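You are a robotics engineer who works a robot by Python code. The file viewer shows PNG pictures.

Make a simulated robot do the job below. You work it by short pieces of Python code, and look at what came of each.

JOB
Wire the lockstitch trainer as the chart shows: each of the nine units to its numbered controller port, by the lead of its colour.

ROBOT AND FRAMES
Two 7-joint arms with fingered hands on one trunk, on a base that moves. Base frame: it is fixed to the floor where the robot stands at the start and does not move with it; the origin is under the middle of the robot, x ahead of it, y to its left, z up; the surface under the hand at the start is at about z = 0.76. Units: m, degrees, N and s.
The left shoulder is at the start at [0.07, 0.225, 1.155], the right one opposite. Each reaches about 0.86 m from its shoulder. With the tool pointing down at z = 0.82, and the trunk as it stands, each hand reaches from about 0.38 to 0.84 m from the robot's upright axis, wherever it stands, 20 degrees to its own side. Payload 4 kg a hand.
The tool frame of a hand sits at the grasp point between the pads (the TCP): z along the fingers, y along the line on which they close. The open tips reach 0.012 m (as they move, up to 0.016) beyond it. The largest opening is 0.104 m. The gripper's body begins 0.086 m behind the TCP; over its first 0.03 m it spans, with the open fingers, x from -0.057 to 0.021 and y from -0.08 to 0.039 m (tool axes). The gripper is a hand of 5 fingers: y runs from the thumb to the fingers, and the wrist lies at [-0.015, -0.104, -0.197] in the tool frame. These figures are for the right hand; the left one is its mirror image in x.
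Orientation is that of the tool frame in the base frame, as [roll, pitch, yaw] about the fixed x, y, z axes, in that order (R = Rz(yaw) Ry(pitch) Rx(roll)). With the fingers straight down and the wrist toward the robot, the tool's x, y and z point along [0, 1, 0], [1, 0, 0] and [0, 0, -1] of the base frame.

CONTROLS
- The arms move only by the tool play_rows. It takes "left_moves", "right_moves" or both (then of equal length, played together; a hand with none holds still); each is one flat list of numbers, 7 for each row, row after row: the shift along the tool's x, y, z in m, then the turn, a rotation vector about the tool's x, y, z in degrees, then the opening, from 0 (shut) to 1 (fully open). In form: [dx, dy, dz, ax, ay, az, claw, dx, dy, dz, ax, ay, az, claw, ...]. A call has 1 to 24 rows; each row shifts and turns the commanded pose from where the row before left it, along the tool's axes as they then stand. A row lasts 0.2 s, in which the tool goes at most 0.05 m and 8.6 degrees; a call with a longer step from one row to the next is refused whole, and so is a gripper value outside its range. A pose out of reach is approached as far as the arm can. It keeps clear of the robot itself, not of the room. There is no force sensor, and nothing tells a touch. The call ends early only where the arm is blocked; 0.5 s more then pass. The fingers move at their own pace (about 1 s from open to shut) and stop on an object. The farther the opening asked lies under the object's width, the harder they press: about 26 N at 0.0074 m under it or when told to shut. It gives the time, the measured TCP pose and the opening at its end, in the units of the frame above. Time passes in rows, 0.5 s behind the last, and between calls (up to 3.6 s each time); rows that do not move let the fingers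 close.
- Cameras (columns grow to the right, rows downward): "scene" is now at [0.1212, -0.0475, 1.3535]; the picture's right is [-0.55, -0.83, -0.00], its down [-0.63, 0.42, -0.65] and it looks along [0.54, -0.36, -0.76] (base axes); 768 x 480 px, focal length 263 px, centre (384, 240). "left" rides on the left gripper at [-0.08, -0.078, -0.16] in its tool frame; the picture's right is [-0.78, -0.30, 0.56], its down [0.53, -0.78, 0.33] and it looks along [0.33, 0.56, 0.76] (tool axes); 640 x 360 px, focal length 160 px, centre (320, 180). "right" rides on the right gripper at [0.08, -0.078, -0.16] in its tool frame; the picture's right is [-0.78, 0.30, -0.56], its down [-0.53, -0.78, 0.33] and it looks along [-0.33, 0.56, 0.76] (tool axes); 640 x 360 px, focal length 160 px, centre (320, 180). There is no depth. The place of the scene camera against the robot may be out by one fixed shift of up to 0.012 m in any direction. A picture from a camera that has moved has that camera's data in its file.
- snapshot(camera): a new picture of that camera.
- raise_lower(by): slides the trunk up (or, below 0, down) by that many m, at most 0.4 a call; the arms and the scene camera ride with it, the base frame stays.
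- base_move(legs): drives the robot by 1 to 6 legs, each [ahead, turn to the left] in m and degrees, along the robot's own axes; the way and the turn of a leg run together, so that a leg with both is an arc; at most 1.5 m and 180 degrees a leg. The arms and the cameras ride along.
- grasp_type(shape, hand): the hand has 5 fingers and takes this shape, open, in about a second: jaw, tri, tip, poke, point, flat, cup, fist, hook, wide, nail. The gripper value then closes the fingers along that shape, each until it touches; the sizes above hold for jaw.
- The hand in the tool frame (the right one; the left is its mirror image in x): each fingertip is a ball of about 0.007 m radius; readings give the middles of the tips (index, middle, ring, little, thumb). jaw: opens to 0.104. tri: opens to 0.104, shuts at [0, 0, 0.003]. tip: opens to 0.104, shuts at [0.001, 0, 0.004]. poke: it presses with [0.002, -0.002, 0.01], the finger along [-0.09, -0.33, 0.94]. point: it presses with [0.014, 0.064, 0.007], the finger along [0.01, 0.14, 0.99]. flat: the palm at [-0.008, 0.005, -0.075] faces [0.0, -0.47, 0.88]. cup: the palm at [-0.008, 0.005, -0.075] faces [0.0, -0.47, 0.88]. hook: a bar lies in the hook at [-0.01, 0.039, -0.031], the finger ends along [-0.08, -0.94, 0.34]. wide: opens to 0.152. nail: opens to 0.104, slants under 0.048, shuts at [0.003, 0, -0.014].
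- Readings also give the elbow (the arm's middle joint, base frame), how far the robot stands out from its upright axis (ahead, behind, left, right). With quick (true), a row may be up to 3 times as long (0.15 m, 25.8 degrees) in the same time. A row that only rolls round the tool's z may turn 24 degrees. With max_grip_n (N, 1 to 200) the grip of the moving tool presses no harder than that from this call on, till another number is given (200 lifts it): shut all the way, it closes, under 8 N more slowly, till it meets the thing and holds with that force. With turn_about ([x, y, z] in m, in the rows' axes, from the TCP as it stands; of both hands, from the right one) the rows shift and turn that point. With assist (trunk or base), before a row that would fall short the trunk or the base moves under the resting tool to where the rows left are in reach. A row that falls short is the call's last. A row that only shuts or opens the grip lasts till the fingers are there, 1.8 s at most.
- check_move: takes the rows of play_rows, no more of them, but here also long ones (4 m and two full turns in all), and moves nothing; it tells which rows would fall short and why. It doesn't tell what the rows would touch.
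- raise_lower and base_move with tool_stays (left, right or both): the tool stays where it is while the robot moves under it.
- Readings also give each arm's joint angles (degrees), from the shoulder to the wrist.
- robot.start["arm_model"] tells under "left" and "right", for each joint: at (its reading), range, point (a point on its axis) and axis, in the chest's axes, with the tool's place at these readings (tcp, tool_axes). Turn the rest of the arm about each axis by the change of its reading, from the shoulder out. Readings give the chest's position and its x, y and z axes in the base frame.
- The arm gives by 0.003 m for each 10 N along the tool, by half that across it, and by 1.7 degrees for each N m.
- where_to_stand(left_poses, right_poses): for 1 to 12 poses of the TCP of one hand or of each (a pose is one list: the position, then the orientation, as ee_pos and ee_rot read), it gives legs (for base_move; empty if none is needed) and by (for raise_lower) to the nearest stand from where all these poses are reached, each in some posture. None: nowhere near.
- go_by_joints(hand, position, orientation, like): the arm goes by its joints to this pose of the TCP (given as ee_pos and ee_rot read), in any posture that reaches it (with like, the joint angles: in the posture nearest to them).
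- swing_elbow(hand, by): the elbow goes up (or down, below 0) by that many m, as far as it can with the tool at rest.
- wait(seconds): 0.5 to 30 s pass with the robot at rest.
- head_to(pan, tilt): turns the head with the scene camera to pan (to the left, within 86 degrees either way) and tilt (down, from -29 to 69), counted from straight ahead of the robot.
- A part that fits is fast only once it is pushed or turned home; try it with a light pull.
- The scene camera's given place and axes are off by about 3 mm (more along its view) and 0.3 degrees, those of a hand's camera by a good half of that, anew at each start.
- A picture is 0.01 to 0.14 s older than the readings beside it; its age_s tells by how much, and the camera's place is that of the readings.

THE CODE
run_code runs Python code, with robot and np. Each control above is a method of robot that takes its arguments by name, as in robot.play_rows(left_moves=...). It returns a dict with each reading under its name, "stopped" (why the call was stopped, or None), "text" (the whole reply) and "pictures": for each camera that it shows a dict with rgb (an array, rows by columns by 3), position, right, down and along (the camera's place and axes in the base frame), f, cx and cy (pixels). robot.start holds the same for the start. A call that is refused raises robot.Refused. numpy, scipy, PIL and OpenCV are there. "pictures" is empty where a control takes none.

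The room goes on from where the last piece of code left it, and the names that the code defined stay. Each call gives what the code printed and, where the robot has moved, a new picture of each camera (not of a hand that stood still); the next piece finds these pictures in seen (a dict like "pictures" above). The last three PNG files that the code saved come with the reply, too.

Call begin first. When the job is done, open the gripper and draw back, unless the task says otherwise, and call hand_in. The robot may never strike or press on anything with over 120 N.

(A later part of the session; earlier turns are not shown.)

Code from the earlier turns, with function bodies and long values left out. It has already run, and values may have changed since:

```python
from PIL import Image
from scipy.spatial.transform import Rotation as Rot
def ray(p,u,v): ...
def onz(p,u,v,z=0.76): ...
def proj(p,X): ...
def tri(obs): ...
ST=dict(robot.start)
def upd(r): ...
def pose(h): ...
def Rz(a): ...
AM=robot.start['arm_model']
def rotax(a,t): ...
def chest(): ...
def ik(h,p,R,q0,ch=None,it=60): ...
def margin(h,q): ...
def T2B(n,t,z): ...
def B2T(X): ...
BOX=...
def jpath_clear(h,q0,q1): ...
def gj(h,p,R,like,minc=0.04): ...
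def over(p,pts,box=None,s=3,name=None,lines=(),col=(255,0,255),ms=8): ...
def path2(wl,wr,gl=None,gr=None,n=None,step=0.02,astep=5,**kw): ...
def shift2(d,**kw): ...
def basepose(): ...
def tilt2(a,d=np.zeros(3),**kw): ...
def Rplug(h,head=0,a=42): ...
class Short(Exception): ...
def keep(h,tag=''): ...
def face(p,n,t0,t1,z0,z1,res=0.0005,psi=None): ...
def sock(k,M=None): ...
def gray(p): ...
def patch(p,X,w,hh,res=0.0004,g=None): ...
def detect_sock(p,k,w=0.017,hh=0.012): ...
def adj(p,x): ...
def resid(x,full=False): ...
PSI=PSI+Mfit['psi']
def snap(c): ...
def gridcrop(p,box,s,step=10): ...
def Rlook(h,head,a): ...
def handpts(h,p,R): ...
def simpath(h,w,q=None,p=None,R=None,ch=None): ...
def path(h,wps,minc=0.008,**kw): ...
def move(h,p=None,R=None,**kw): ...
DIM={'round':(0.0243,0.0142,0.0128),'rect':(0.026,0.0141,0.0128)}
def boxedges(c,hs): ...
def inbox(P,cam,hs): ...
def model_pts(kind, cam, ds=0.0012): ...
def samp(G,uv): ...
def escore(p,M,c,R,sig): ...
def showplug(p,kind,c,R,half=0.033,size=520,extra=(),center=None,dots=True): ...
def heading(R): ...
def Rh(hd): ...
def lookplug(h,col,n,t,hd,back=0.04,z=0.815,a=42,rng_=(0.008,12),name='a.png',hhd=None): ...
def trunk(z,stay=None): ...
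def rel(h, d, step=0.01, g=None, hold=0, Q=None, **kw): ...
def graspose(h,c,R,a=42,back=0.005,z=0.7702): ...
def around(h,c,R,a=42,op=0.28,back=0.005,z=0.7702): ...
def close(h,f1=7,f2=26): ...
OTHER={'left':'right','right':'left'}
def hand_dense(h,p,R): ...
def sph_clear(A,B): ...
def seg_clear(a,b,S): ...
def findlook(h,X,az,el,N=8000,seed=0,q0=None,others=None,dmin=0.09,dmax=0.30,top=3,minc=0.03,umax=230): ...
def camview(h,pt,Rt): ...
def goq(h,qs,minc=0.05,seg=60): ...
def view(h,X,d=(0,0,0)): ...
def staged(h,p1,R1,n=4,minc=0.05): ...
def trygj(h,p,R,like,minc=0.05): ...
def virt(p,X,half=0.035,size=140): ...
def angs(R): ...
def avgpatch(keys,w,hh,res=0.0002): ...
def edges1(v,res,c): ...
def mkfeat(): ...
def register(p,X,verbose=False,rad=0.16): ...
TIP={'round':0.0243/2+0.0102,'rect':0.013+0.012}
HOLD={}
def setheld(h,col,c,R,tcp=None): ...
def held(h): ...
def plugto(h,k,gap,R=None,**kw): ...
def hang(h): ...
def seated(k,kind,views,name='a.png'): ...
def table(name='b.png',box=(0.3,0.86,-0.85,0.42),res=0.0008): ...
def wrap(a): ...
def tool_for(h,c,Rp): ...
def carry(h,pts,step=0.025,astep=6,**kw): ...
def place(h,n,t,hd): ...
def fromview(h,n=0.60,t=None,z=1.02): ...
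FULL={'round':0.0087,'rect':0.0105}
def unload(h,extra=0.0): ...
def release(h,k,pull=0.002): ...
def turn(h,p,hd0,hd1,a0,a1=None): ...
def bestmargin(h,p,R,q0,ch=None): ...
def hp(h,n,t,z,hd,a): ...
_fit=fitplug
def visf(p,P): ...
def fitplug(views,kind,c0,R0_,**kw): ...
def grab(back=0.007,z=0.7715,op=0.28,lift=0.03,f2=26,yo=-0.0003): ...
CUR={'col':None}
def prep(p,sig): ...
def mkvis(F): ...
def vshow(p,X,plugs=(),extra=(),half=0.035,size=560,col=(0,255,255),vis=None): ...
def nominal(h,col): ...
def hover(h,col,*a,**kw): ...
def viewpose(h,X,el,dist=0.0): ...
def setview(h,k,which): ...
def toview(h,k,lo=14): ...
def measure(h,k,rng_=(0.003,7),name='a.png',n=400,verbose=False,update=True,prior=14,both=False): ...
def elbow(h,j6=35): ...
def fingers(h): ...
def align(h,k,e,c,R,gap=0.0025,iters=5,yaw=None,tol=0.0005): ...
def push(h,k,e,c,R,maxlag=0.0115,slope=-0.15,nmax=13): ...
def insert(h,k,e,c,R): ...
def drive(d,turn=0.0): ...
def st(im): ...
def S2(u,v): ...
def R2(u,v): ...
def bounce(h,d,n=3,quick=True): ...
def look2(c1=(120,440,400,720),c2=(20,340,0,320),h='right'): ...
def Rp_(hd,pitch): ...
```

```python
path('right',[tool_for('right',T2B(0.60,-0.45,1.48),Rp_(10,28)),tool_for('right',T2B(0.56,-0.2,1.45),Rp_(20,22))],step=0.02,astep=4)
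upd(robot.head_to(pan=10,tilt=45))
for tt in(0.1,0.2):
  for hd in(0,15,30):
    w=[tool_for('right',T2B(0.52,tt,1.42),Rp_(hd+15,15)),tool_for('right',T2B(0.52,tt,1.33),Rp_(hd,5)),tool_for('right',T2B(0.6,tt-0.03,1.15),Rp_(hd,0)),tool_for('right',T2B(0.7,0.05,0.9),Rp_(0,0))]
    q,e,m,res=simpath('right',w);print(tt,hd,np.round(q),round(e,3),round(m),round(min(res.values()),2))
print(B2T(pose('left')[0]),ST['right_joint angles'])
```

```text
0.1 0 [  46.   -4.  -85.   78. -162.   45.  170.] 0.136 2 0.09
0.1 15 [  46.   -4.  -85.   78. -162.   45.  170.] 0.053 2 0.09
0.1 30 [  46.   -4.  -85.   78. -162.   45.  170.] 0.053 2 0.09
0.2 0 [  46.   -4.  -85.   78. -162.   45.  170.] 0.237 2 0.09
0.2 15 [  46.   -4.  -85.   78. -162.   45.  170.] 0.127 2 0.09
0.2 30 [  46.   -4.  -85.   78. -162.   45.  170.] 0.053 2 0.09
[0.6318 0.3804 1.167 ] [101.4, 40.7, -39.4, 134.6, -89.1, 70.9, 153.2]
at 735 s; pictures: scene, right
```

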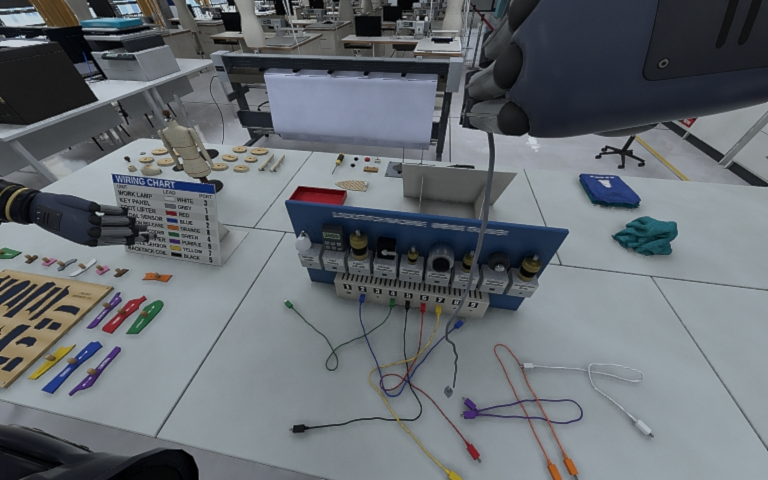

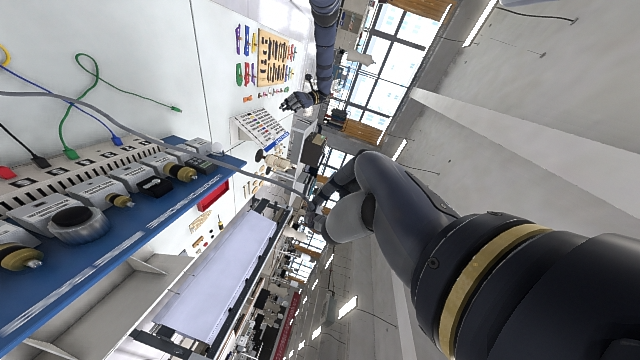

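```python
ps=snap('scene');Image.fromarray(ps['rgb'][330:420,405:495]).resize((630,630),Image.BICUBIC).save('a.png')
def chest_if(turn=0,z=None,d=0):
    c,C=chest();o=c.copy()
    return (np.r_[(o+C[:,0]*d)[:2],c[2] if z is None else z],Rz(turn)@C)
k=('p',1)
col,cH,RH=HOLD['right'];cc=sock(k)-T2B(0.008+TIP['rect'],0,0)
for turn in(0,15,25,35):
  for z in(1.22,1.3):
    ch=chest_if(turn,z)
    pt,Rt=tool_for('right',cc,Rh(0))
    best=[]
    for seed in([50,20,-50,70,-110,50,130],[40,30,-30,70,-100,60,140],[60,10,-80,80,-150,40,160]):
        q,e=ik('right',pt,Rt,np.array(seed,float),ch,it=80);best.append((round(e,3),round(margin('right',q).min()),np.round(q)))
    pv,Rv=viewpose('left',sock(k)+T2B(-0.013,0,0),14,0);ql,el=ik('left',pv,Rv,np.array(ST['left_joint angles']),ch,it=80)
    print(turn,z,best[0],best[1][:2],best[2][:2],'| L',round(el,3),round(margin('left',ql).min()),np.round(ql))
```

```text
0 1.22 (np.float64(0.01), 2, array([  48.,   -4.,  -80.,   69., -162.,   39.,  162.])) (np.float64(0.012), 2) (np.float64(0.006), 2) | L 0.0 17 [ 18.  32.  -1.  66. -41.  98. -16.]
0 1.3 (np.float64(0.036), 2, array([  37.,  -10.,  -71.,   53., -162.,   27.,  150.])) (np.float64(0.036), 2) (np.float64(0.038), 2) | L 0.0 8 [ 23.  28.  -4.  47. -47. 107. -29.]
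15 1.22 (np.float64(0.052), 2, array([  44.,   13.,  -73.,   85., -162.,   46.,  170.])) (np.float64(0.052), 2) (np.float64(0.052), 2) | L 0.0 14 [ 38.  20. -22.  49. -44. 101. -20.]
15 1.3 (np.float64(0.083), 2, array([  24.,    2.,  -49.,   72., -162.,   35.,  143.])) (np.float64(0.082), 2) (np.float64(0.088), 2) | L 0.011 2 [ 49.  12. -30.  11. -47. 113. -42.]
25 1.22 (np.float64(0.076), 2, array([  35.,   23.,  -63.,   95., -162.,   50.,  170.])) (np.float64(0.076), 2) (np.float64(0.076), 2) | L 0.0 7 [ 51.   6. -31.  26. -47. 108. -27.]
25 1.3 (np.float64(0.086), 2, array([  10.,   -3.,  -22.,   82., -162.,   39.,  121.])) (np.float64(0.082), 2) (np.float64(0.093), 2) | L 0.027 4 [ 52.   3. -31.  11. -52. 111. -40.]
35 1.22 (np.float64(0.095), 2, array([  24.,   32.,  -50.,  104., -162.,   54.,  170.])) (np.float64(0.095), 2) (np.float64(0.095), 2) | L 0.022 4 [ 61.  -8. -36.   7. -49. 111. -33.]
35 1.3 (np.float64(0.064), 2, array([   2.,  -15.,    4.,   90., -162.,   41.,   95.])) (np.float64(0.06), 2) (np.float64(0.067), 2) | L 0.055 2 [ 60. -10. -36.   4. -54. 113. -45.]
at 739 s; pictures: a.png
```

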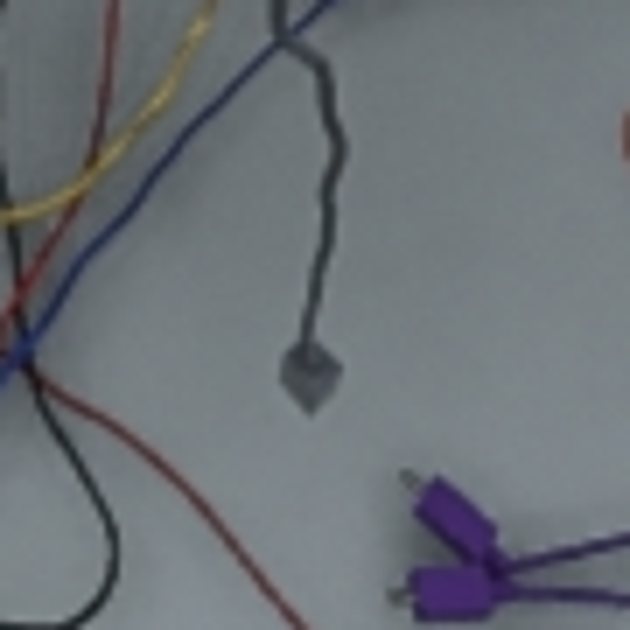

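```python
def chT(n,t,hd,z):
    c,C=chest();return (T2B(n,t,z),Rz(PSI+hd)@Rz(-(basepose()[1]+PSI))@C)
def feas(h,k,ch):
    o=OTHER[h];RH=Rplug(h,0).T@Rh(0);cc=sock(k)-T2B(0.008+0.02,0,0);Rt=Rplug(h,0);pt=cc-Rt@np.array([0,0,0.0088])
    sd={'right':[50,30,-50,70,-100,60,120],'left':[-50,30,50,70,100,60,-120]}
    q,e=ik(h,pt,Rt,np.array(LASTQ.get(h,sd[h]),float),ch,it=100)
    out=[round(e,3),round(margin(h,q).min()),np.round(q).astype(int).tolist()]
    for v in((14,0),(44,0.045)):
        pv,Rv=viewpose(o,sock(k)+T2B(-0.013,0,0),*v);ql,el=ik(o,pv,Rv,np.array(ST[o+'_joint angles']),ch,it=100)
        out+=['|',round(el,3),round(margin(o,ql).min())]
    return out
LASTQ={}
print(AM['right']['range'],AM['left']['range'],ST['left_joint angles'])
for n,t,hd in[(0.2,-0.175,0),(0.2,-0.175,-10),(0.2,-0.175,-20),(0.2,-0.05,0),(0.2,0.03,0),(0.15,-0.175,0)]:
    for z in(1.16,1.22):
        print(n,t,hd,z,feas('right',('p',1),chT(n,t,hd,z)))
```

```text
[[-66.0, 170.0], [-23.0, 147.0], [-147.0, 147.0], [2.0, 144.0], [-164.0, 164.0], [-115.0, 115.0], [-172.0, 172.0]] [[-66.0, 170.0], [-23.0, 147.0], [-147.0, 147.0], [2.0, 144.0], [-164.0, 164.0], [-115.0, 115.0], [-172.0, 172.0]] [-9.2, 79.9, 22.6, 66.1, -44.7, 100.3, 30.0]
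0.2 -0.175 0 1.16 [np.float64(0.0), 3, [47, -5, -70, 76, -161, 48, 152], '|', np.float64(0.0), 23, '|', np.float64(0.0), 41]
0.2 -0.175 0 1.22 [np.float64(0.006), 2, [48, -5, -79, 68, -162, 38, 160], '|', np.float64(0.0), 17, '|', np.float64(0.0), 38]
0.2 -0.175 -10 1.16 [np.float64(0.0), 6, [49, -17, -74, 65, -156, 43, 146], '|', np.float64(0.0), 19, '|', np.float64(0.0), 37]
0.2 -0.175 -10 1.22 [np.float64(0.0), 4, [43, -19, -74, 55, -158, 35, 142], '|', np.float64(0.0), 14, '|', np.float64(0.0), 35]
0.2 -0.175 -20 1.16 [np.float64(0.089), 2, [57, -21, -89, 54, -143, 35, 148], '|', np.float64(0.0), 14, '|', np.float64(0.0), 28]
0.2 -0.175 -20 1.22 [np.float64(0.119), 2, [50, -21, -89, 45, -145, 27, 142], '|', np.float64(0.0), 10, '|', np.float64(0.0), 27]
0.2 -0.05 0 1.16 [np.float64(0.0), 10, [42, 15, -65, 95, -154, 50, 146], '|', np.float64(0.0), 37, '|', np.float64(0.0), 36]
0.2 -0.05 0 1.22 [np.float64(0.0), 7, [36, 13, -64, 88, -157, 42, 142], '|', np.float64(0.0), 31, '|', np.float64(0.0), 40]
0.2 0.03 0 1.16 [np.float64(0.0), 18, [39, 27, -60, 103, -146, 47, 140], '|', np.float64(0.0), 42, '|', np.float64(0.0), 36]
0.2 0.03 0 1.22 [np.float64(0.0), 15, [33, 25, -60, 95, -149, 40, 135], '|', np.float64(0.0), 39, '|', np.float64(0.0), 40]
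0.15 -0.175 0 1.16 [np.float64(0.0), 11, [52, -8, -69, 64, -153, 42, 146], '|', np.float64(0.0), 21, '|', np.float64(0.0), 38]
0.15 -0.175 0 1.22 [np.float64(0.0), 9, [47, -10, -68, 55, -155, 33, 142], '|', np.float64(0.0), 14, '|', np.float64(0.0), 37]
at 739 s; pictures: none, as the robot has not moved
```

```python
LASTQ={'left':[30,40,-40,80,-110,50,110],'right':[30,40,-40,80,-110,50,110]}
for k in[('p',1),('p',3),('p',8),('p',9)]+[('u',i) for i in range(1,10)]:
    for h in('left','right'):
        z=1.2 if k[0]=='p' else 1.28
        print(k,h,[float(x) if isinstance(x,np.floating) else x for x in feas(h,k,chT(0.2,-0.175,0,z))])
```

```text
('p', 1) left [0.0, 44, [20, 49, -37, 100, -107, 37, 96], '|', 0.0, 2, '|', 0.0, 32]
('p', 1) right [0.003, 2, [46, -5, -74, 71, -162, 42, 155], '|', 0.0, 19, '|', 0.0, 39]
('p', 3) left [0.0, 36, [24, 38, -44, 103, -128, 41, 114], '|', 0.0, 9, '|', 0.0, 21]
('p', 3) right [0.0, 5, [33, 6, -56, 87, -159, 48, 135], '|', 0.0, 31, '|', 0.0, 40]
('p', 8) left [0.0, 4, [33, 4, -57, 86, -160, 48, 136], '|', 0.0, 2, '|', 0.0, 40]
('p', 8) right [0.0, 37, [24, 39, -43, 103, -127, 40, 113], '|', 0.0, 29, '|', 0.0, 39]
('p', 9) left [0.002, 2, [38, -1, -64, 79, -162, 45, 144], '|', 0.0, 24, '|', 0.0, 43]
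('p', 9) right [0.0, 42, [22, 45, -40, 102, -117, 38, 104], '|', 0.0, 24, '|', 0.0, 33]
('u', 1) left [0.0, 47, [17, 60, -27, 97, -84, 42, 77], '|', 0.0, 2, '|', 0.0, 15]
('u', 1) right [0.033, 2, [58, -21, -82, 49, -157, 38, 163], '|', 0.0, 8, '|', 0.0, 27]
('u', 2) left [0.0, 41, [21, 54, -33, 103, -101, 41, 95], '|', 0.0, 2, '|', 0.0, 27]
('u', 2) right [0.0, 2, [48, -10, -70, 70, -162, 47, 153], '|', 0.0, 19, '|', 0.0, 37]
('u', 3) left [0.0, 37, [25, 46, -39, 107, -118, 43, 110], '|', 0.0, 9, '|', 0.0, 26]
('u', 3) right [0.0, 3, [38, -1, -59, 84, -161, 53, 140], '|', 0.0, 28, '|', 0.0, 40]
('u', 4) left [0.0, 32, [28, 37, -44, 107, -132, 47, 121], '|', 0.0, 15, '|', 0.0, 40]
('u', 4) right [0.0, 8, [35, 10, -56, 95, -156, 53, 137], '|', 0.0, 37, '|', 0.0, 36]
('u', 5) left [0.0, 21, [31, 27, -50, 105, -143, 50, 129], '|', 0.0, 14, '|', 0.0, 36]
('u', 5) right [0.0, 16, [33, 21, -52, 102, -148, 52, 132], '|', 0.0, 43, '|', 0.0, 35]
('u', 6) left [0.0, 12, [34, 16, -54, 99, -152, 53, 134], '|', 0.0, 9, '|', 0.0, 36]
('u', 6) right [0.0, 26, [30, 31, -47, 106, -138, 49, 126], '|', 0.0, 37, '|', 0.0, 37]
('u', 7) left [0.0, 6, [36, 5, -57, 90, -158, 53, 138], '|', 0.0, 34, '|', 0.0, 38]
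('u', 7) right [0.0, 37, [27, 41, -42, 107, -126, 45, 116], '|', 0.0, 31, '|', 0.0, 40]
('u', 8) left [0.0, 2, [43, -5, -65, 78, -162, 50, 147], '|', 0.0, 24, '|', 0.0, 43]
('u', 8) right [0.0, 38, [23, 50, -36, 106, -110, 41, 103], '|', 0.0, 23, '|', 0.0, 30]
('u', 9) left [0.0, 2, [50, -16, -72, 61, -162, 44, 155], '|', 0.0, 14, '|', 0.0, 35]
('u', 9) right [0.0, 43, [19, 57, -31, 101, -93, 41, 87], '|', 0.0, 15, '|', 0.0, 20]
at 739 s; pictures: none, as the robot has not moved
```

```python
move('left',T2B(0.52,0.28,1.17))
def sidestep(dt,n1=0.2,ang=30,back=0.08):
    (n,t),hd=basepose();s=np.sign(dt);L=abs(dt)/2/np.sin(np.radians(ang))
    upd(robot.base_move(legs=[[-back,0],[0,-s*ang-hd],[-L,0],[0,2*s*ang],[L,0],[0,-s*ang]]))
    (n,t),hd=basepose();print(n,t,hd)
    upd(robot.base_move(legs=([[0,-hd]] if abs(hd)>1.5 else [])+[[n1-n,0]]));print(basepose())
sidestep(0.15)
print(B2T(pose('right')[0]),B2T(pose('left')[0]),ST['right_grip_width'])
```

```text
0.11646204765894827 -0.019862815890121455 1.5153794604754154
(array([ 0.1989, -0.0212]), np.float64(-0.11152214356359025))
[ 0.5499 -0.0481  1.4534] [0.5152 0.4348 1.1689] 0.0063
at 757 s; pictures: scene, right, left
```

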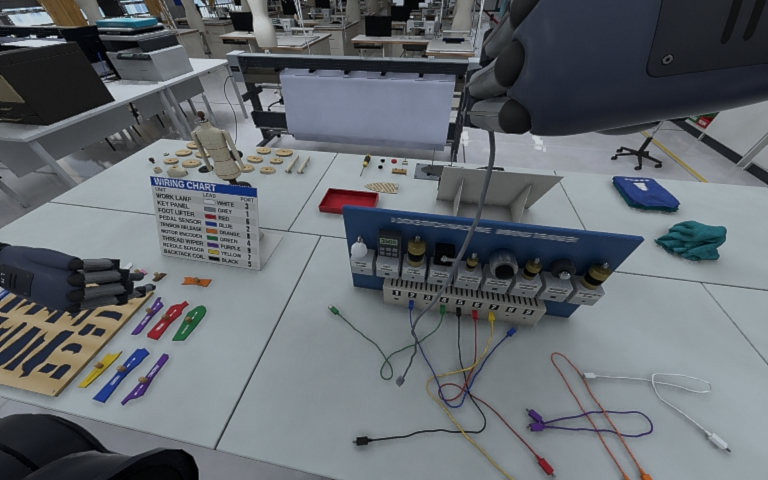

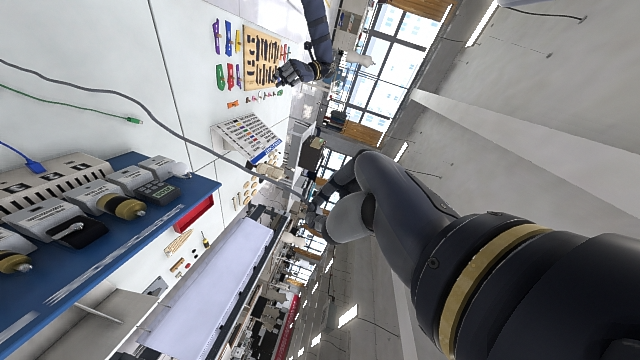

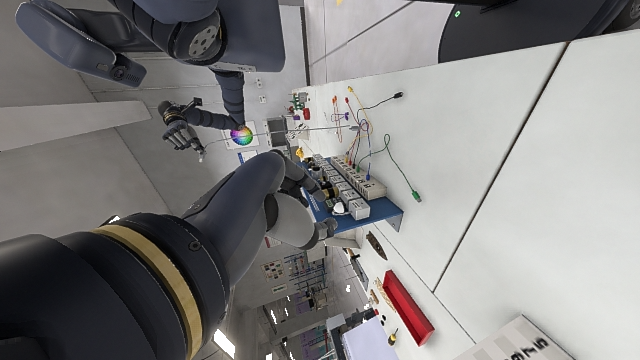

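```python
for hd in(20,35):
    w=[tool_for('right',T2B(0.54,0.2,1.42),Rp_(hd+10,15)),tool_for('right',T2B(0.54,0.2,1.33),Rp_(hd,10)),tool_for('right',T2B(0.64,0.2,1.2),Rp_(hd,0)),tool_for('right',T2B(0.7,0.1,1.0),Rp_(15,0))]
    q,e,m,res=simpath('right',w);print(hd,np.round(q),round(e,3),round(m),round(min(res.values()),2))
move('left',T2B(0.52,0.48,1.0))
path('right',[tool_for('right',T2B(0.53,0.2,1.41),Rp_(40,15))],step=0.015,astep=4)
upd(robot.wait(seconds=1.5))
ps=snap('scene');pl=snap('left')
X=T2B(0.5,0.17,0.85)
Image.fromarray(np.hstack([vshow(ps,X,half=0.1,size=600),vshow(pl,X,half=0.1,size=600)])).save('a.png');print(ST['right_joint angles'])
```

```text
20 [  55.   19.  -78.  104. -141.   45.  146.] 0.002 2 0.09
35 [  62.   20.  -86.  104. -142.   41.  155.] 0.0 11 0.09
[103.1, 2.2, -58.8, 111.1, -101.9, 60.0, 149.9]
at 770 s; pictures: scene, right, left, a.png
```

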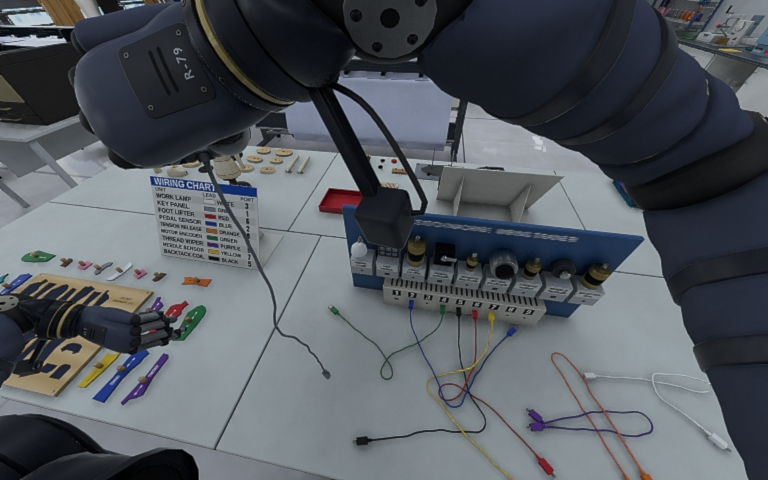

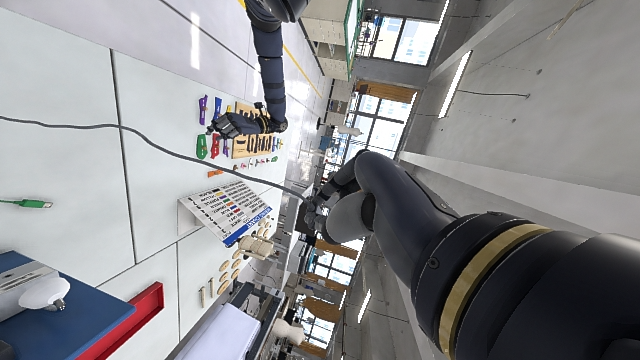

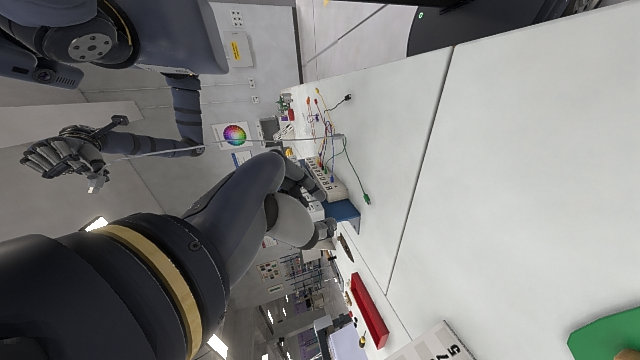

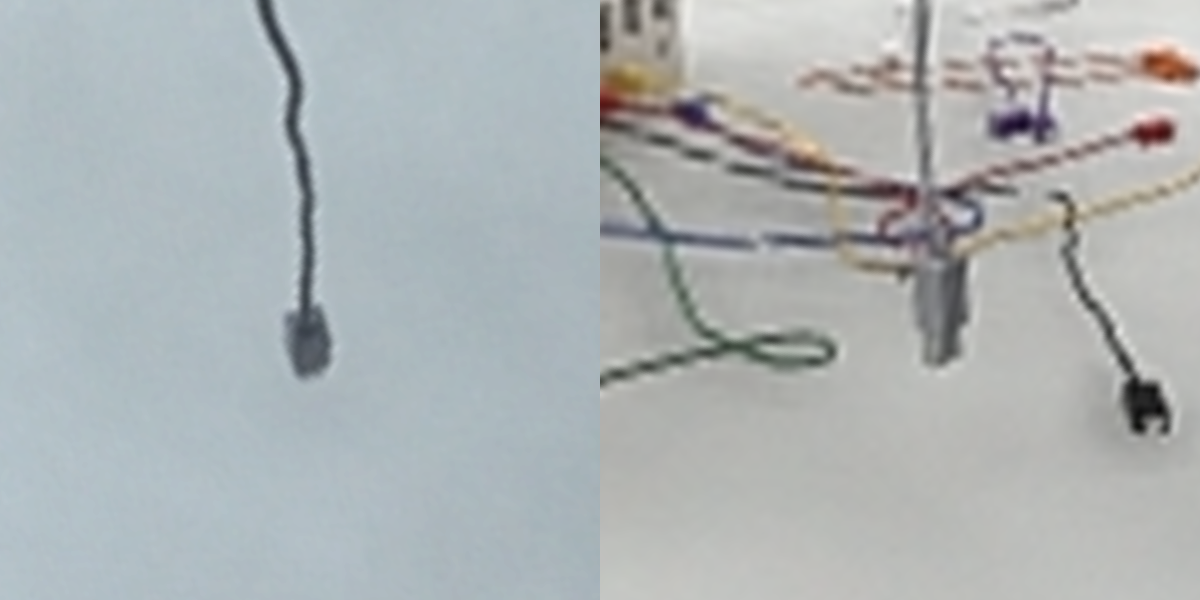

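```python
print(DIM,TIP,FULL)
X,e=tri([(ps,*proj(ps,X)+[0.5,1.5]),(pl,*proj(pl,X)+[2,-2])])
X,e=tri([(ps,326.5,375),(pl,339,137.5)]);print(B2T(X),e)
pv,Rv=viewpose('left',X,14,0.05);print(B2T(pv));
path('left',[(pv+T2B(0,0.08,0.03),Rv),(pv,Rv)],step=0.025)
pl=snap('left');ps=snap('scene')
Image.fromarray(np.hstack([vshow(ps,X,half=0.04,size=600),vshow(pl,X,half=0.04,size=600)])).save('a.png')
```

```text
{'round': (0.0243, 0.0142, 0.0128), 'rect': (0.026, 0.0141, 0.0128)} {'round': 0.022350000000000002, 'rect': 0.025} {'round': 0.0087, 'rect': 0.0107}
[0.5261 0.1677 0.8456] [[-0.0, 0.4], [-0.1, 0.3]]
[0.4659 0.2619 1.0437]
at 778 s; pictures: scene, left, a.png
```

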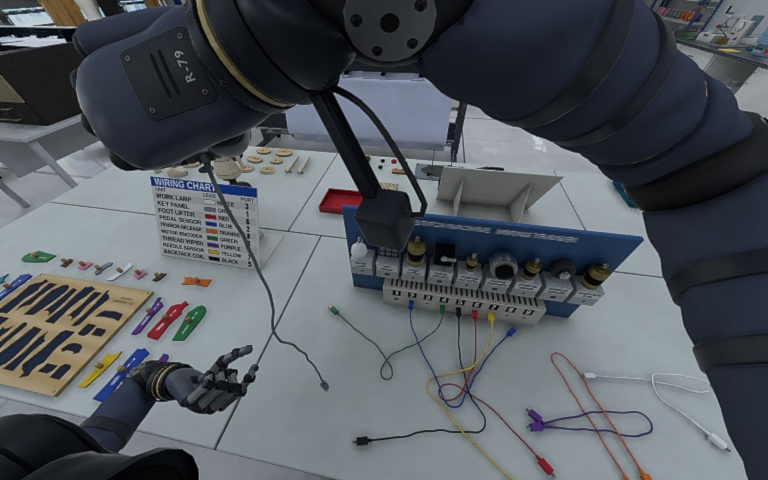

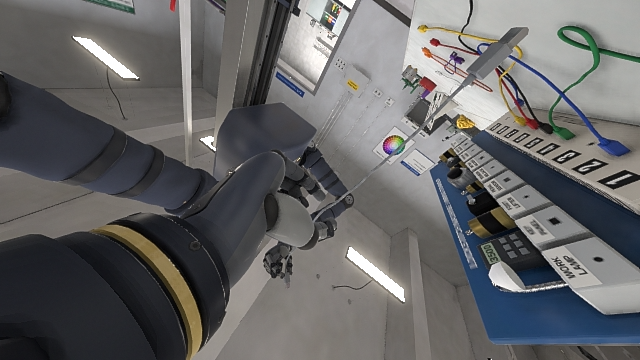

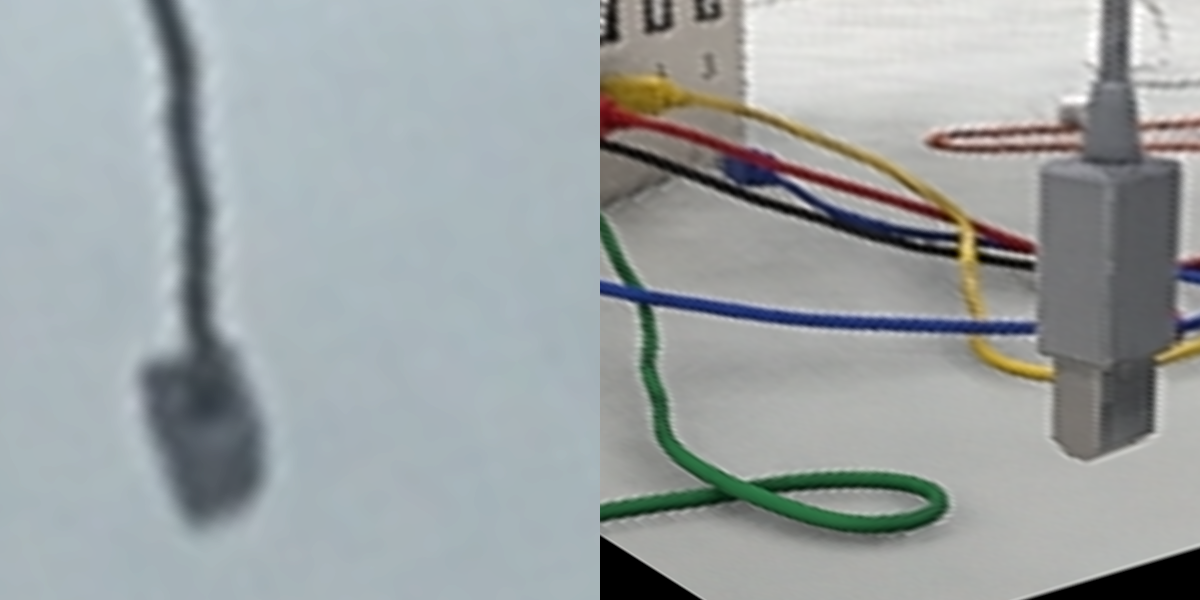

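```python
CUR['col']='grey'
ims=[]
for i in range(4):
    upd(robot.wait(seconds=0.7));pl=snap('left');ps=snap('scene')
    ims.append(vshow(pl,X,half=0.06,size=380))
Image.fromarray(np.hstack(ims)).save('a.png')
```

```text
at 781 s; pictures: scene, a.png
```

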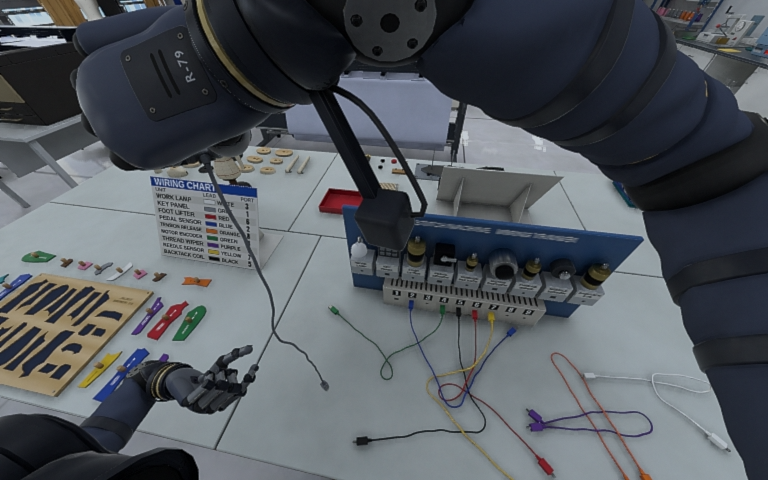

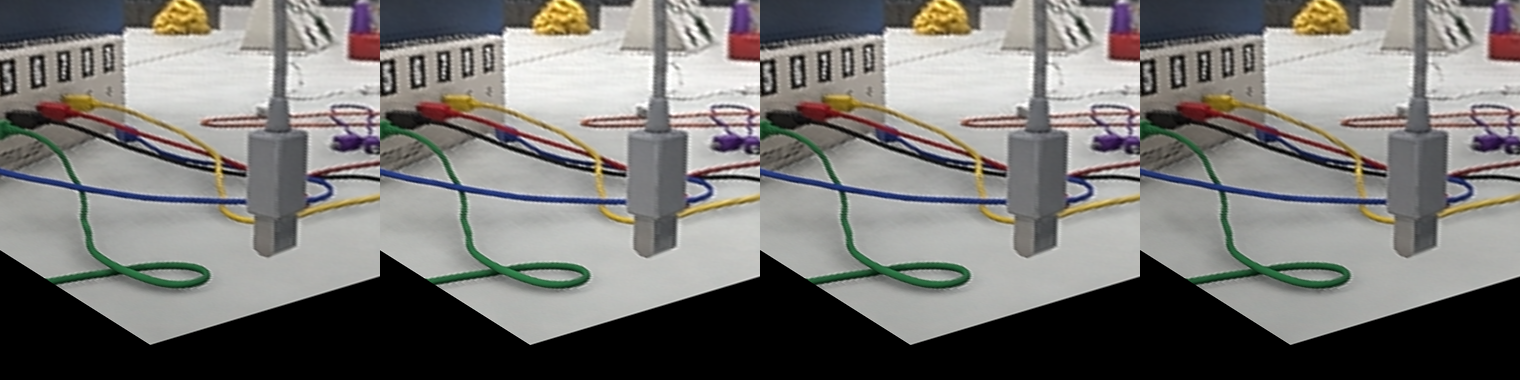

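```python
v=virt(pl,X,0.06,380);o,d=ray(v,275,175);Xl=proj(pl,o+d*0.15)
X2,e=tri([(pl,*Xl),(ps,324.5,386)]);print(B2T(X2),e,B2T(pl['position']))
res=[]
for az in(50,95,140,185):
    zz=Rh(az)[:,0];xx=np.array([0,0,-1.]);R0=np.c_[xx,np.cross(zz,xx),zz]
    vs=[virt(pl,X2,0.035,100)]
    c,R=_fit(vs,'rect',X2,R0,free=range(6),rng_=(0.004,20),n=300,prior=3)
    sc=escore(vs[0],model_pts('rect',R.T@(vs[0]['position']-c)),c,R,0.7)
    zT=B2T(R[:,2]);print(az,round(sc),np.round(B2T(c),3),np.degrees(np.arctan2(zT[1],zT[0])));res.append(vshow(pl,X2,[('rect',c,R)],size=380))
Image.fromarray(np.hstack(res)).save('a.png')
```

```text
[0.5008 0.1632 0.8516] [[0.5, 0.8], [-0.1, 0.5]] [0.4469 0.3986 0.9077]
50 675 [0.5   0.162 0.851] 46.82841916117786
95 672 [0.501 0.157 0.851] 55.862975729603114
140 736 [0.499 0.165 0.853] 155.99867476763922
185 737 [0.499 0.164 0.853] 156.08391723593567
at 781 s; pictures: a.png
```

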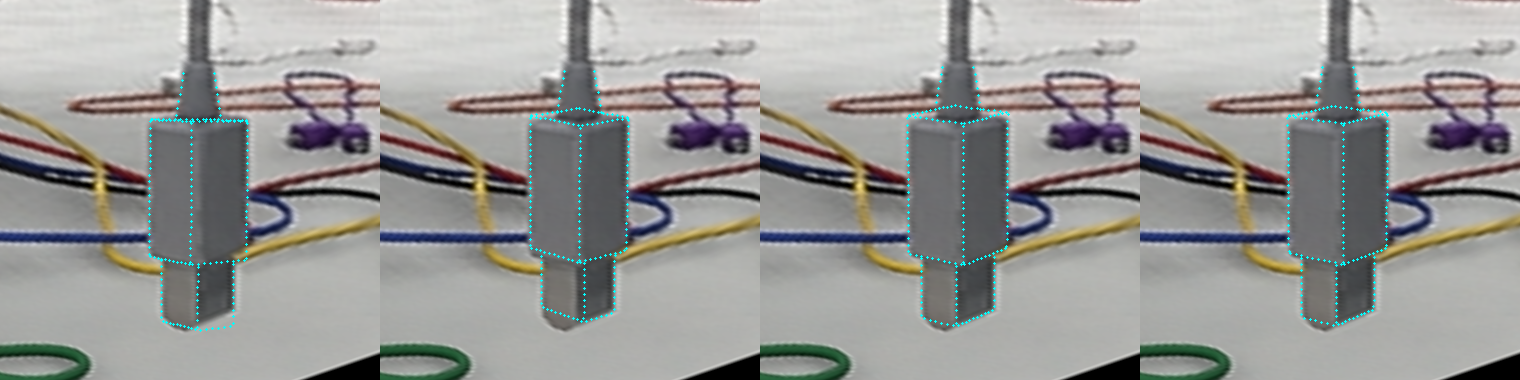

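```python
move('left',T2B(0.45,0.46,1.08))
w=[tool_for('right',T2B(0.48,0.245,1.39),Rp_(42,15))]
w2=[tool_for('right',T2B(0.49,0.24,1.345),Rp_(42,15)),tool_for('right',T2B(0.55,0.215,1.30),Rp_(42,12)),tool_for('right',T2B(0.62,0.19,1.2),Rp_(38,5))]
q,e,m,res=simpath('right',w+w2);print(np.round(q),e,m)
path('right',w,step=0.01,astep=3);upd(robot.wait(seconds=1.0))
path('right',w2,step=0.012,astep=3)
ps=snap('scene');Image.fromarray(vshow(ps,T2B(0.48,0.19,0.77),half=0.15,size=700)).save('a.png');print(ST['right_joint angles'])
```

```text
UNSAFE left [-37.  71.  -1.  62.  -2. 113. -54.] e 0.0875 m 2 {}
Traceback (most recent call last):
  File "code118", line 2, in <module>
    move('left',T2B(0.45,0.46,1.08))
    ~~~~^^^^^^^^^^^^^^^^^^^^^^^^^^^^
  File "code31", line 31, in move
    def move(h,p=None,R=None,**kw): return path(h,[(p,R)],**kw)
                                           ~~~~^^^^^^^^^^^^^^^^
  File "code31", line 29, in path
    print('UNSAFE',h,np.round(q),'e %.4f m %.0f'%(e,m),{k:round(float(v),3) for k,v in res.items() if v<0.1});raise Short()
                                                                                                              ^^^^^^^^^^^^^
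Short
at 781 s; pictures: none, as the robot has not moved
```

```python
path('left',[(T2B(0.50,0.36,1.08),None),(T2B(0.58,0.50,1.05),Rplug('left',-25,50))])
w=[tool_for('right',T2B(0.48,0.245,1.39),Rp_(42,15))]
w2=[tool_for('right',T2B(0.49,0.24,1.345),Rp_(42,15)),tool_for('right',T2B(0.55,0.215,1.30),Rp_(42,12)),tool_for('right',T2B(0.62,0.19,1.2),Rp_(38,5))]
q,e,m,res=simpath('right',w+w2);print(np.round(q),e,m)
path('right',w,step=0.01,astep=3);upd(robot.wait(seconds=1.0))
path('right',w2,step=0.012,astep=3)
ps=snap('scene');Image.fromarray(vshow(ps,T2B(0.48,0.19,0.77),half=0.15,size=700)).save('a.png');print(ST['right_joint angles'])
```

```text
[  84.   10.  -79.  109. -108.   47.  139.] 9.0235694758987e-05 11.990086161235297
[92.5, 10.9, -86.8, 108.6, -105.7, 37.9, 142.0]
at 793 s; pictures: scene, right, left, a.png
```

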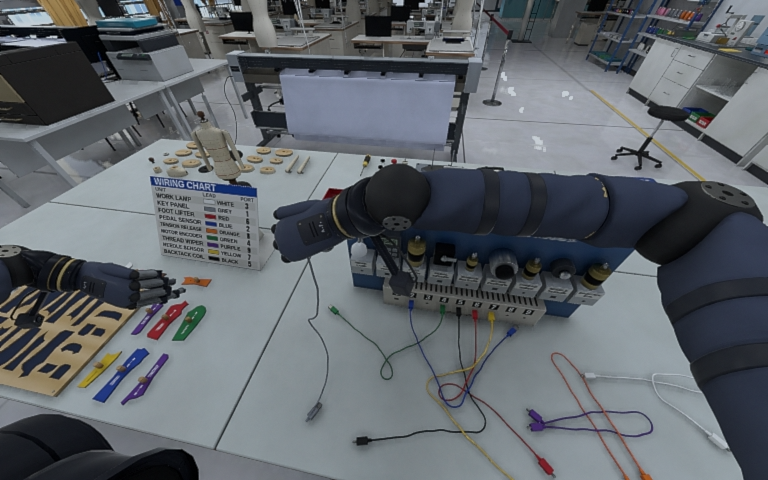

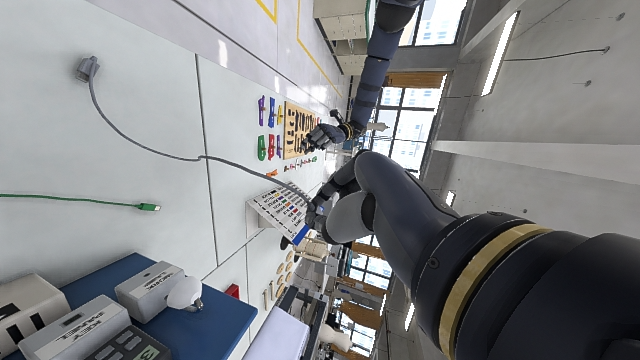

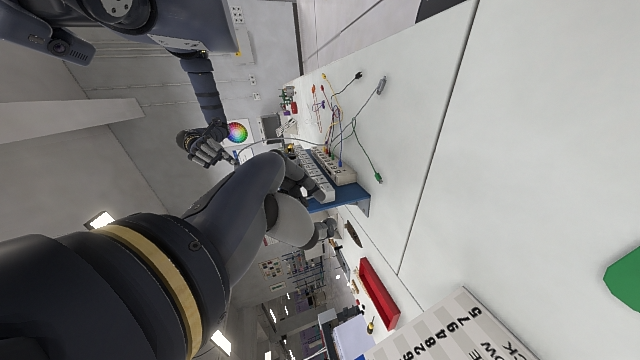

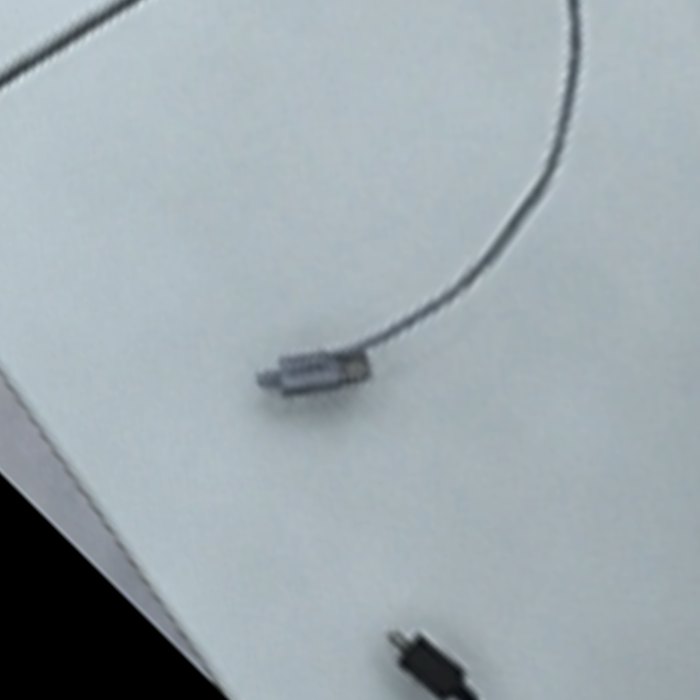

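```python
X=onz(ps,314,411,0.767);print(B2T(X))
pl=snap('left');pr=snap('right')
Image.fromarray(np.hstack([vshow(p,X,half=0.06,size=500) for p in(ps,pl,pr)])).save('a.png')
```

```text
[0.4644 0.1915 0.767 ]
at 793 s; pictures: a.png
```

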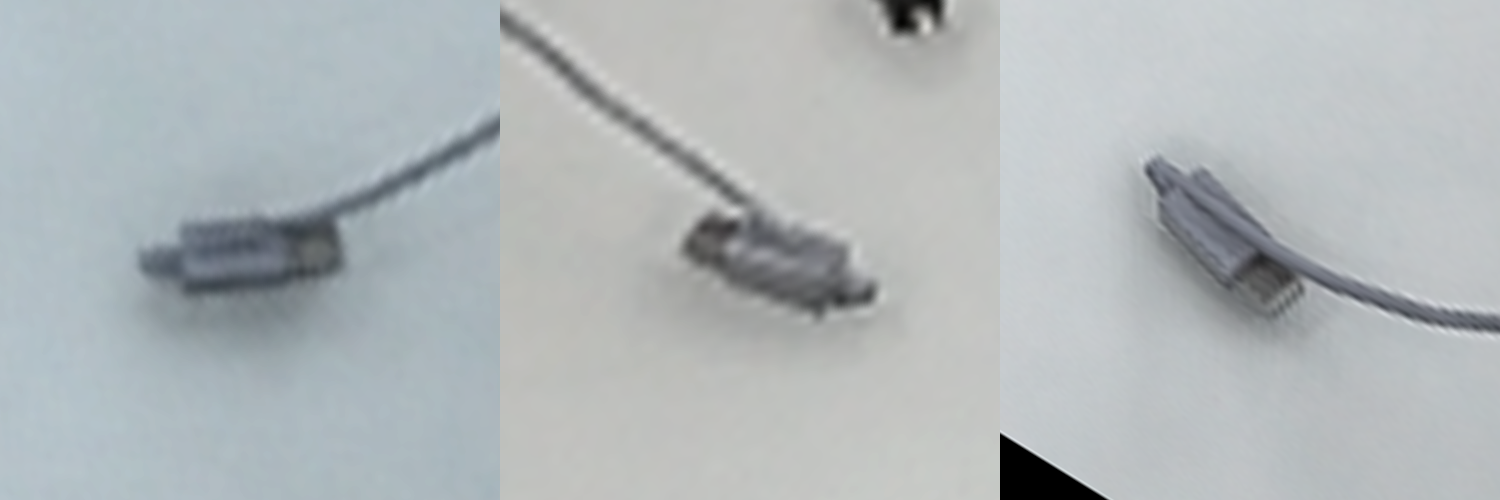

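```python
path('right',[tool_for('right',T2B(0.52,0.24,1.30),Rp_(42,12)),tool_for('right',T2B(0.47,0.26,1.365),Rp_(42,15))],step=0.012,astep=3)
upd(robot.wait(seconds=1.5))
ps=snap('scene');pl=snap('left');X=T2B(0.45,0.21,0.80)
Image.fromarray(np.hstack([vshow(p,X,half=0.08,size=600) for p in(ps,pl)])).save('a.png')
```

```text
at 801 s; pictures: scene, right, a.png
```

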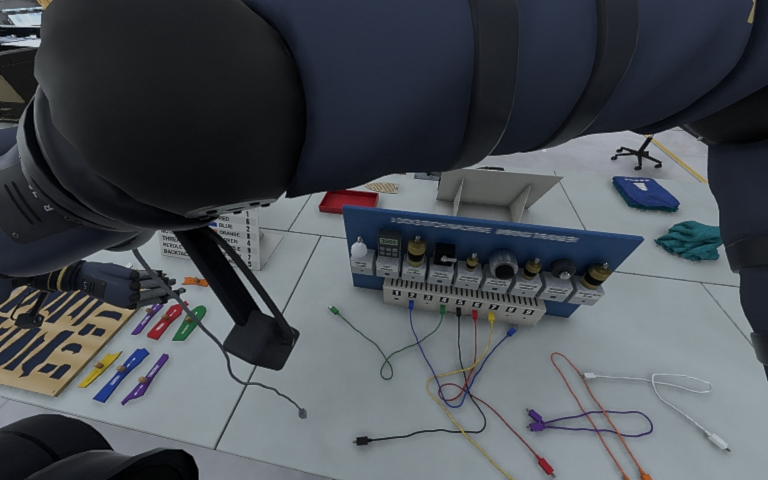

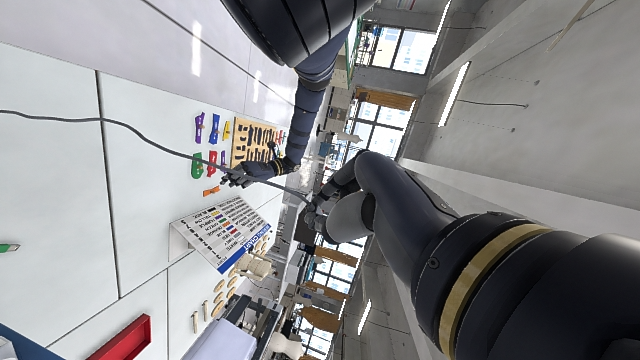

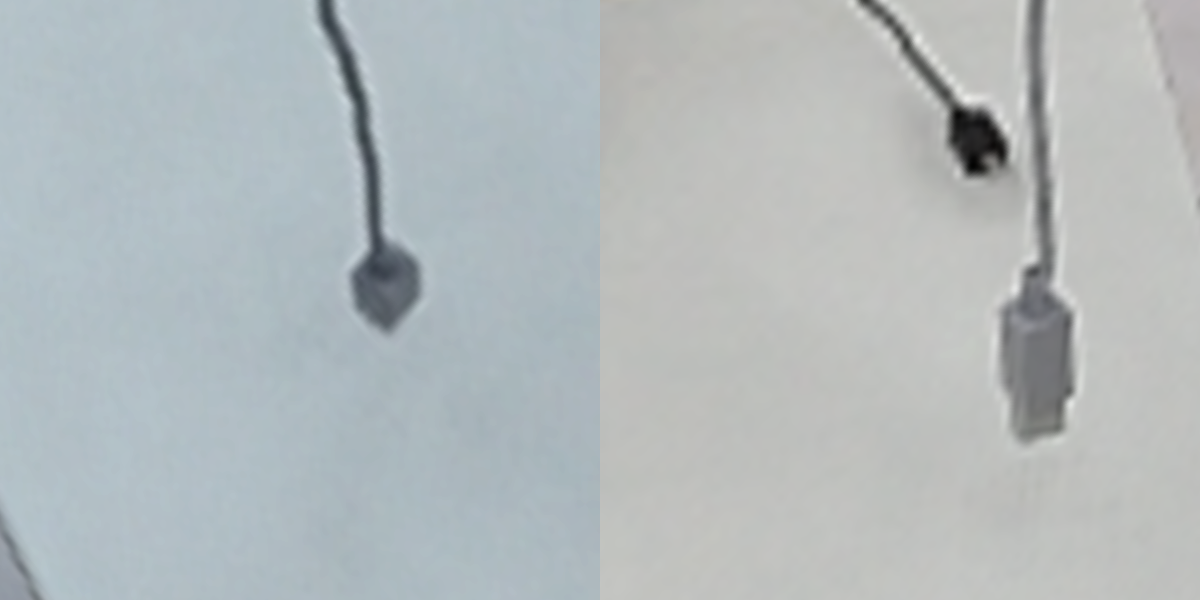

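```python
def hangfit(X,ps,pl,name='a.png'):
    res=[];ims=[]
    for az in(0,45,90,135):
        zz=Rh(az)[:,0];xx=np.array([0,0,-1.]);R0=np.c_[xx,np.cross(zz,xx),zz]
        vs=[virt(p,X,0.035,90) for p in(pl,ps)]
        c,R=_fit(vs,'rect',X,R0,free=range(6),rng_=(0.004,18),n=200,prior=6)
        sc=sum(escore(v,model_pts('rect',R.T@(v['position']-c)),c,R,0.7) for v in vs)
        zT=B2T(R[:,2]);print(az,round(sc),np.round(B2T(c),3),round(np.degrees(np.arctan2(zT[1],zT[0]))));ims.append(np.vstack([vshow(p,X,[('rect',c,R)],size=300) for p in(pl,ps)]))
    Image.fromarray(np.hstack(ims)).save(name)
ps=snap('scene');pl=snap('left')
Image.fromarray(np.hstack([vshow(p,X,half=0.08,size=600) for p in(ps,pl)])).save('b.png')
def vpix(p,X,half,size,u,v):
    o,d=ray(virt(p,X,half,size),u,v);return (p,*proj(p,o+d*0.2))
X2,e=tri([vpix(ps,X,0.08,600,386,283),vpix(pl,X,0.08,600,437,350)]);print(B2T(X2),e)
hangfit(X2,ps,pl)
```

```text
[0.4434 0.2105 0.7917] [[-6.7, 14.4], [-3.9, 14.0]]
0 460 [0.44  0.211 0.789] -3
45 466 [0.445 0.21  0.791] 70
90 476 [0.441 0.213 0.79 ] 92
135 479 [0.446 0.211 0.791] 161
at 806 s; pictures: b.png, a.png
```

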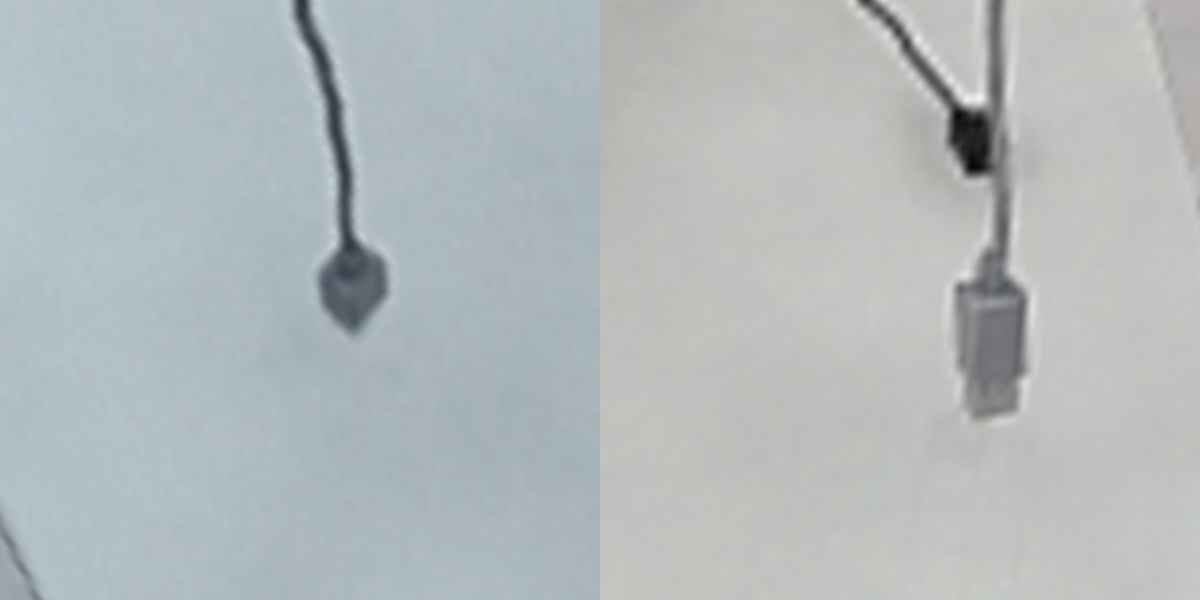

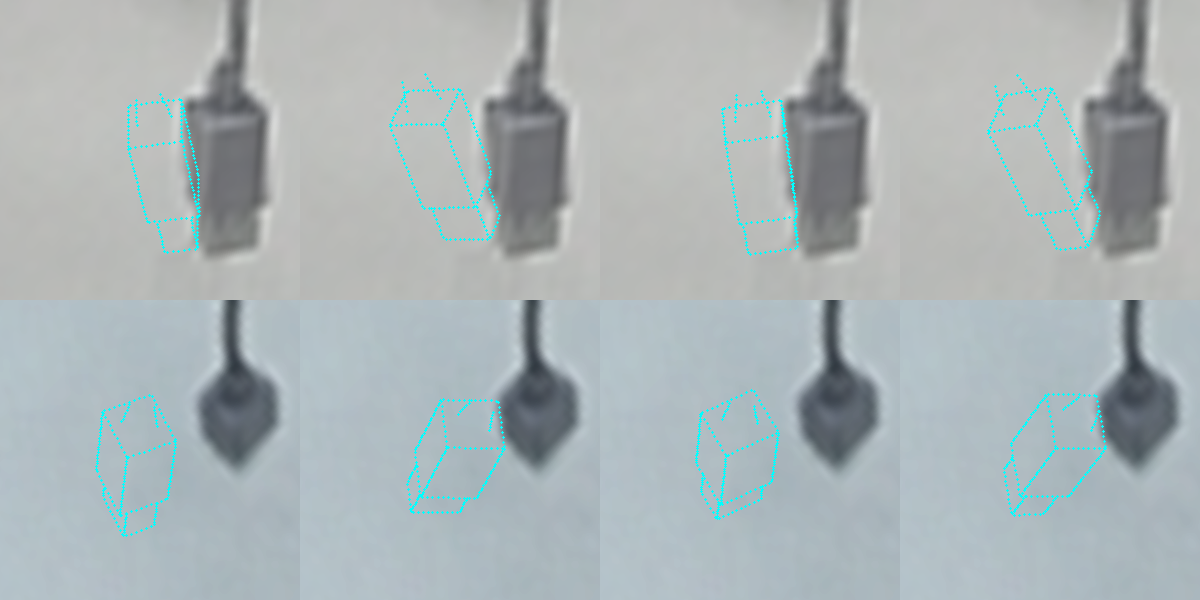

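```python
upd(robot.wait(seconds=5))
rel('right',[0,0,-0.019],step=0.005)
upd(robot.wait(seconds=2))
ps=snap('scene');pl=snap('left')
Image.fromarray(np.hstack([vshow(p,X,half=0.08,size=600) for p in(ps,pl)])).save('b.png')
```

```text
at 819 s; pictures: scene, right, b.png
```

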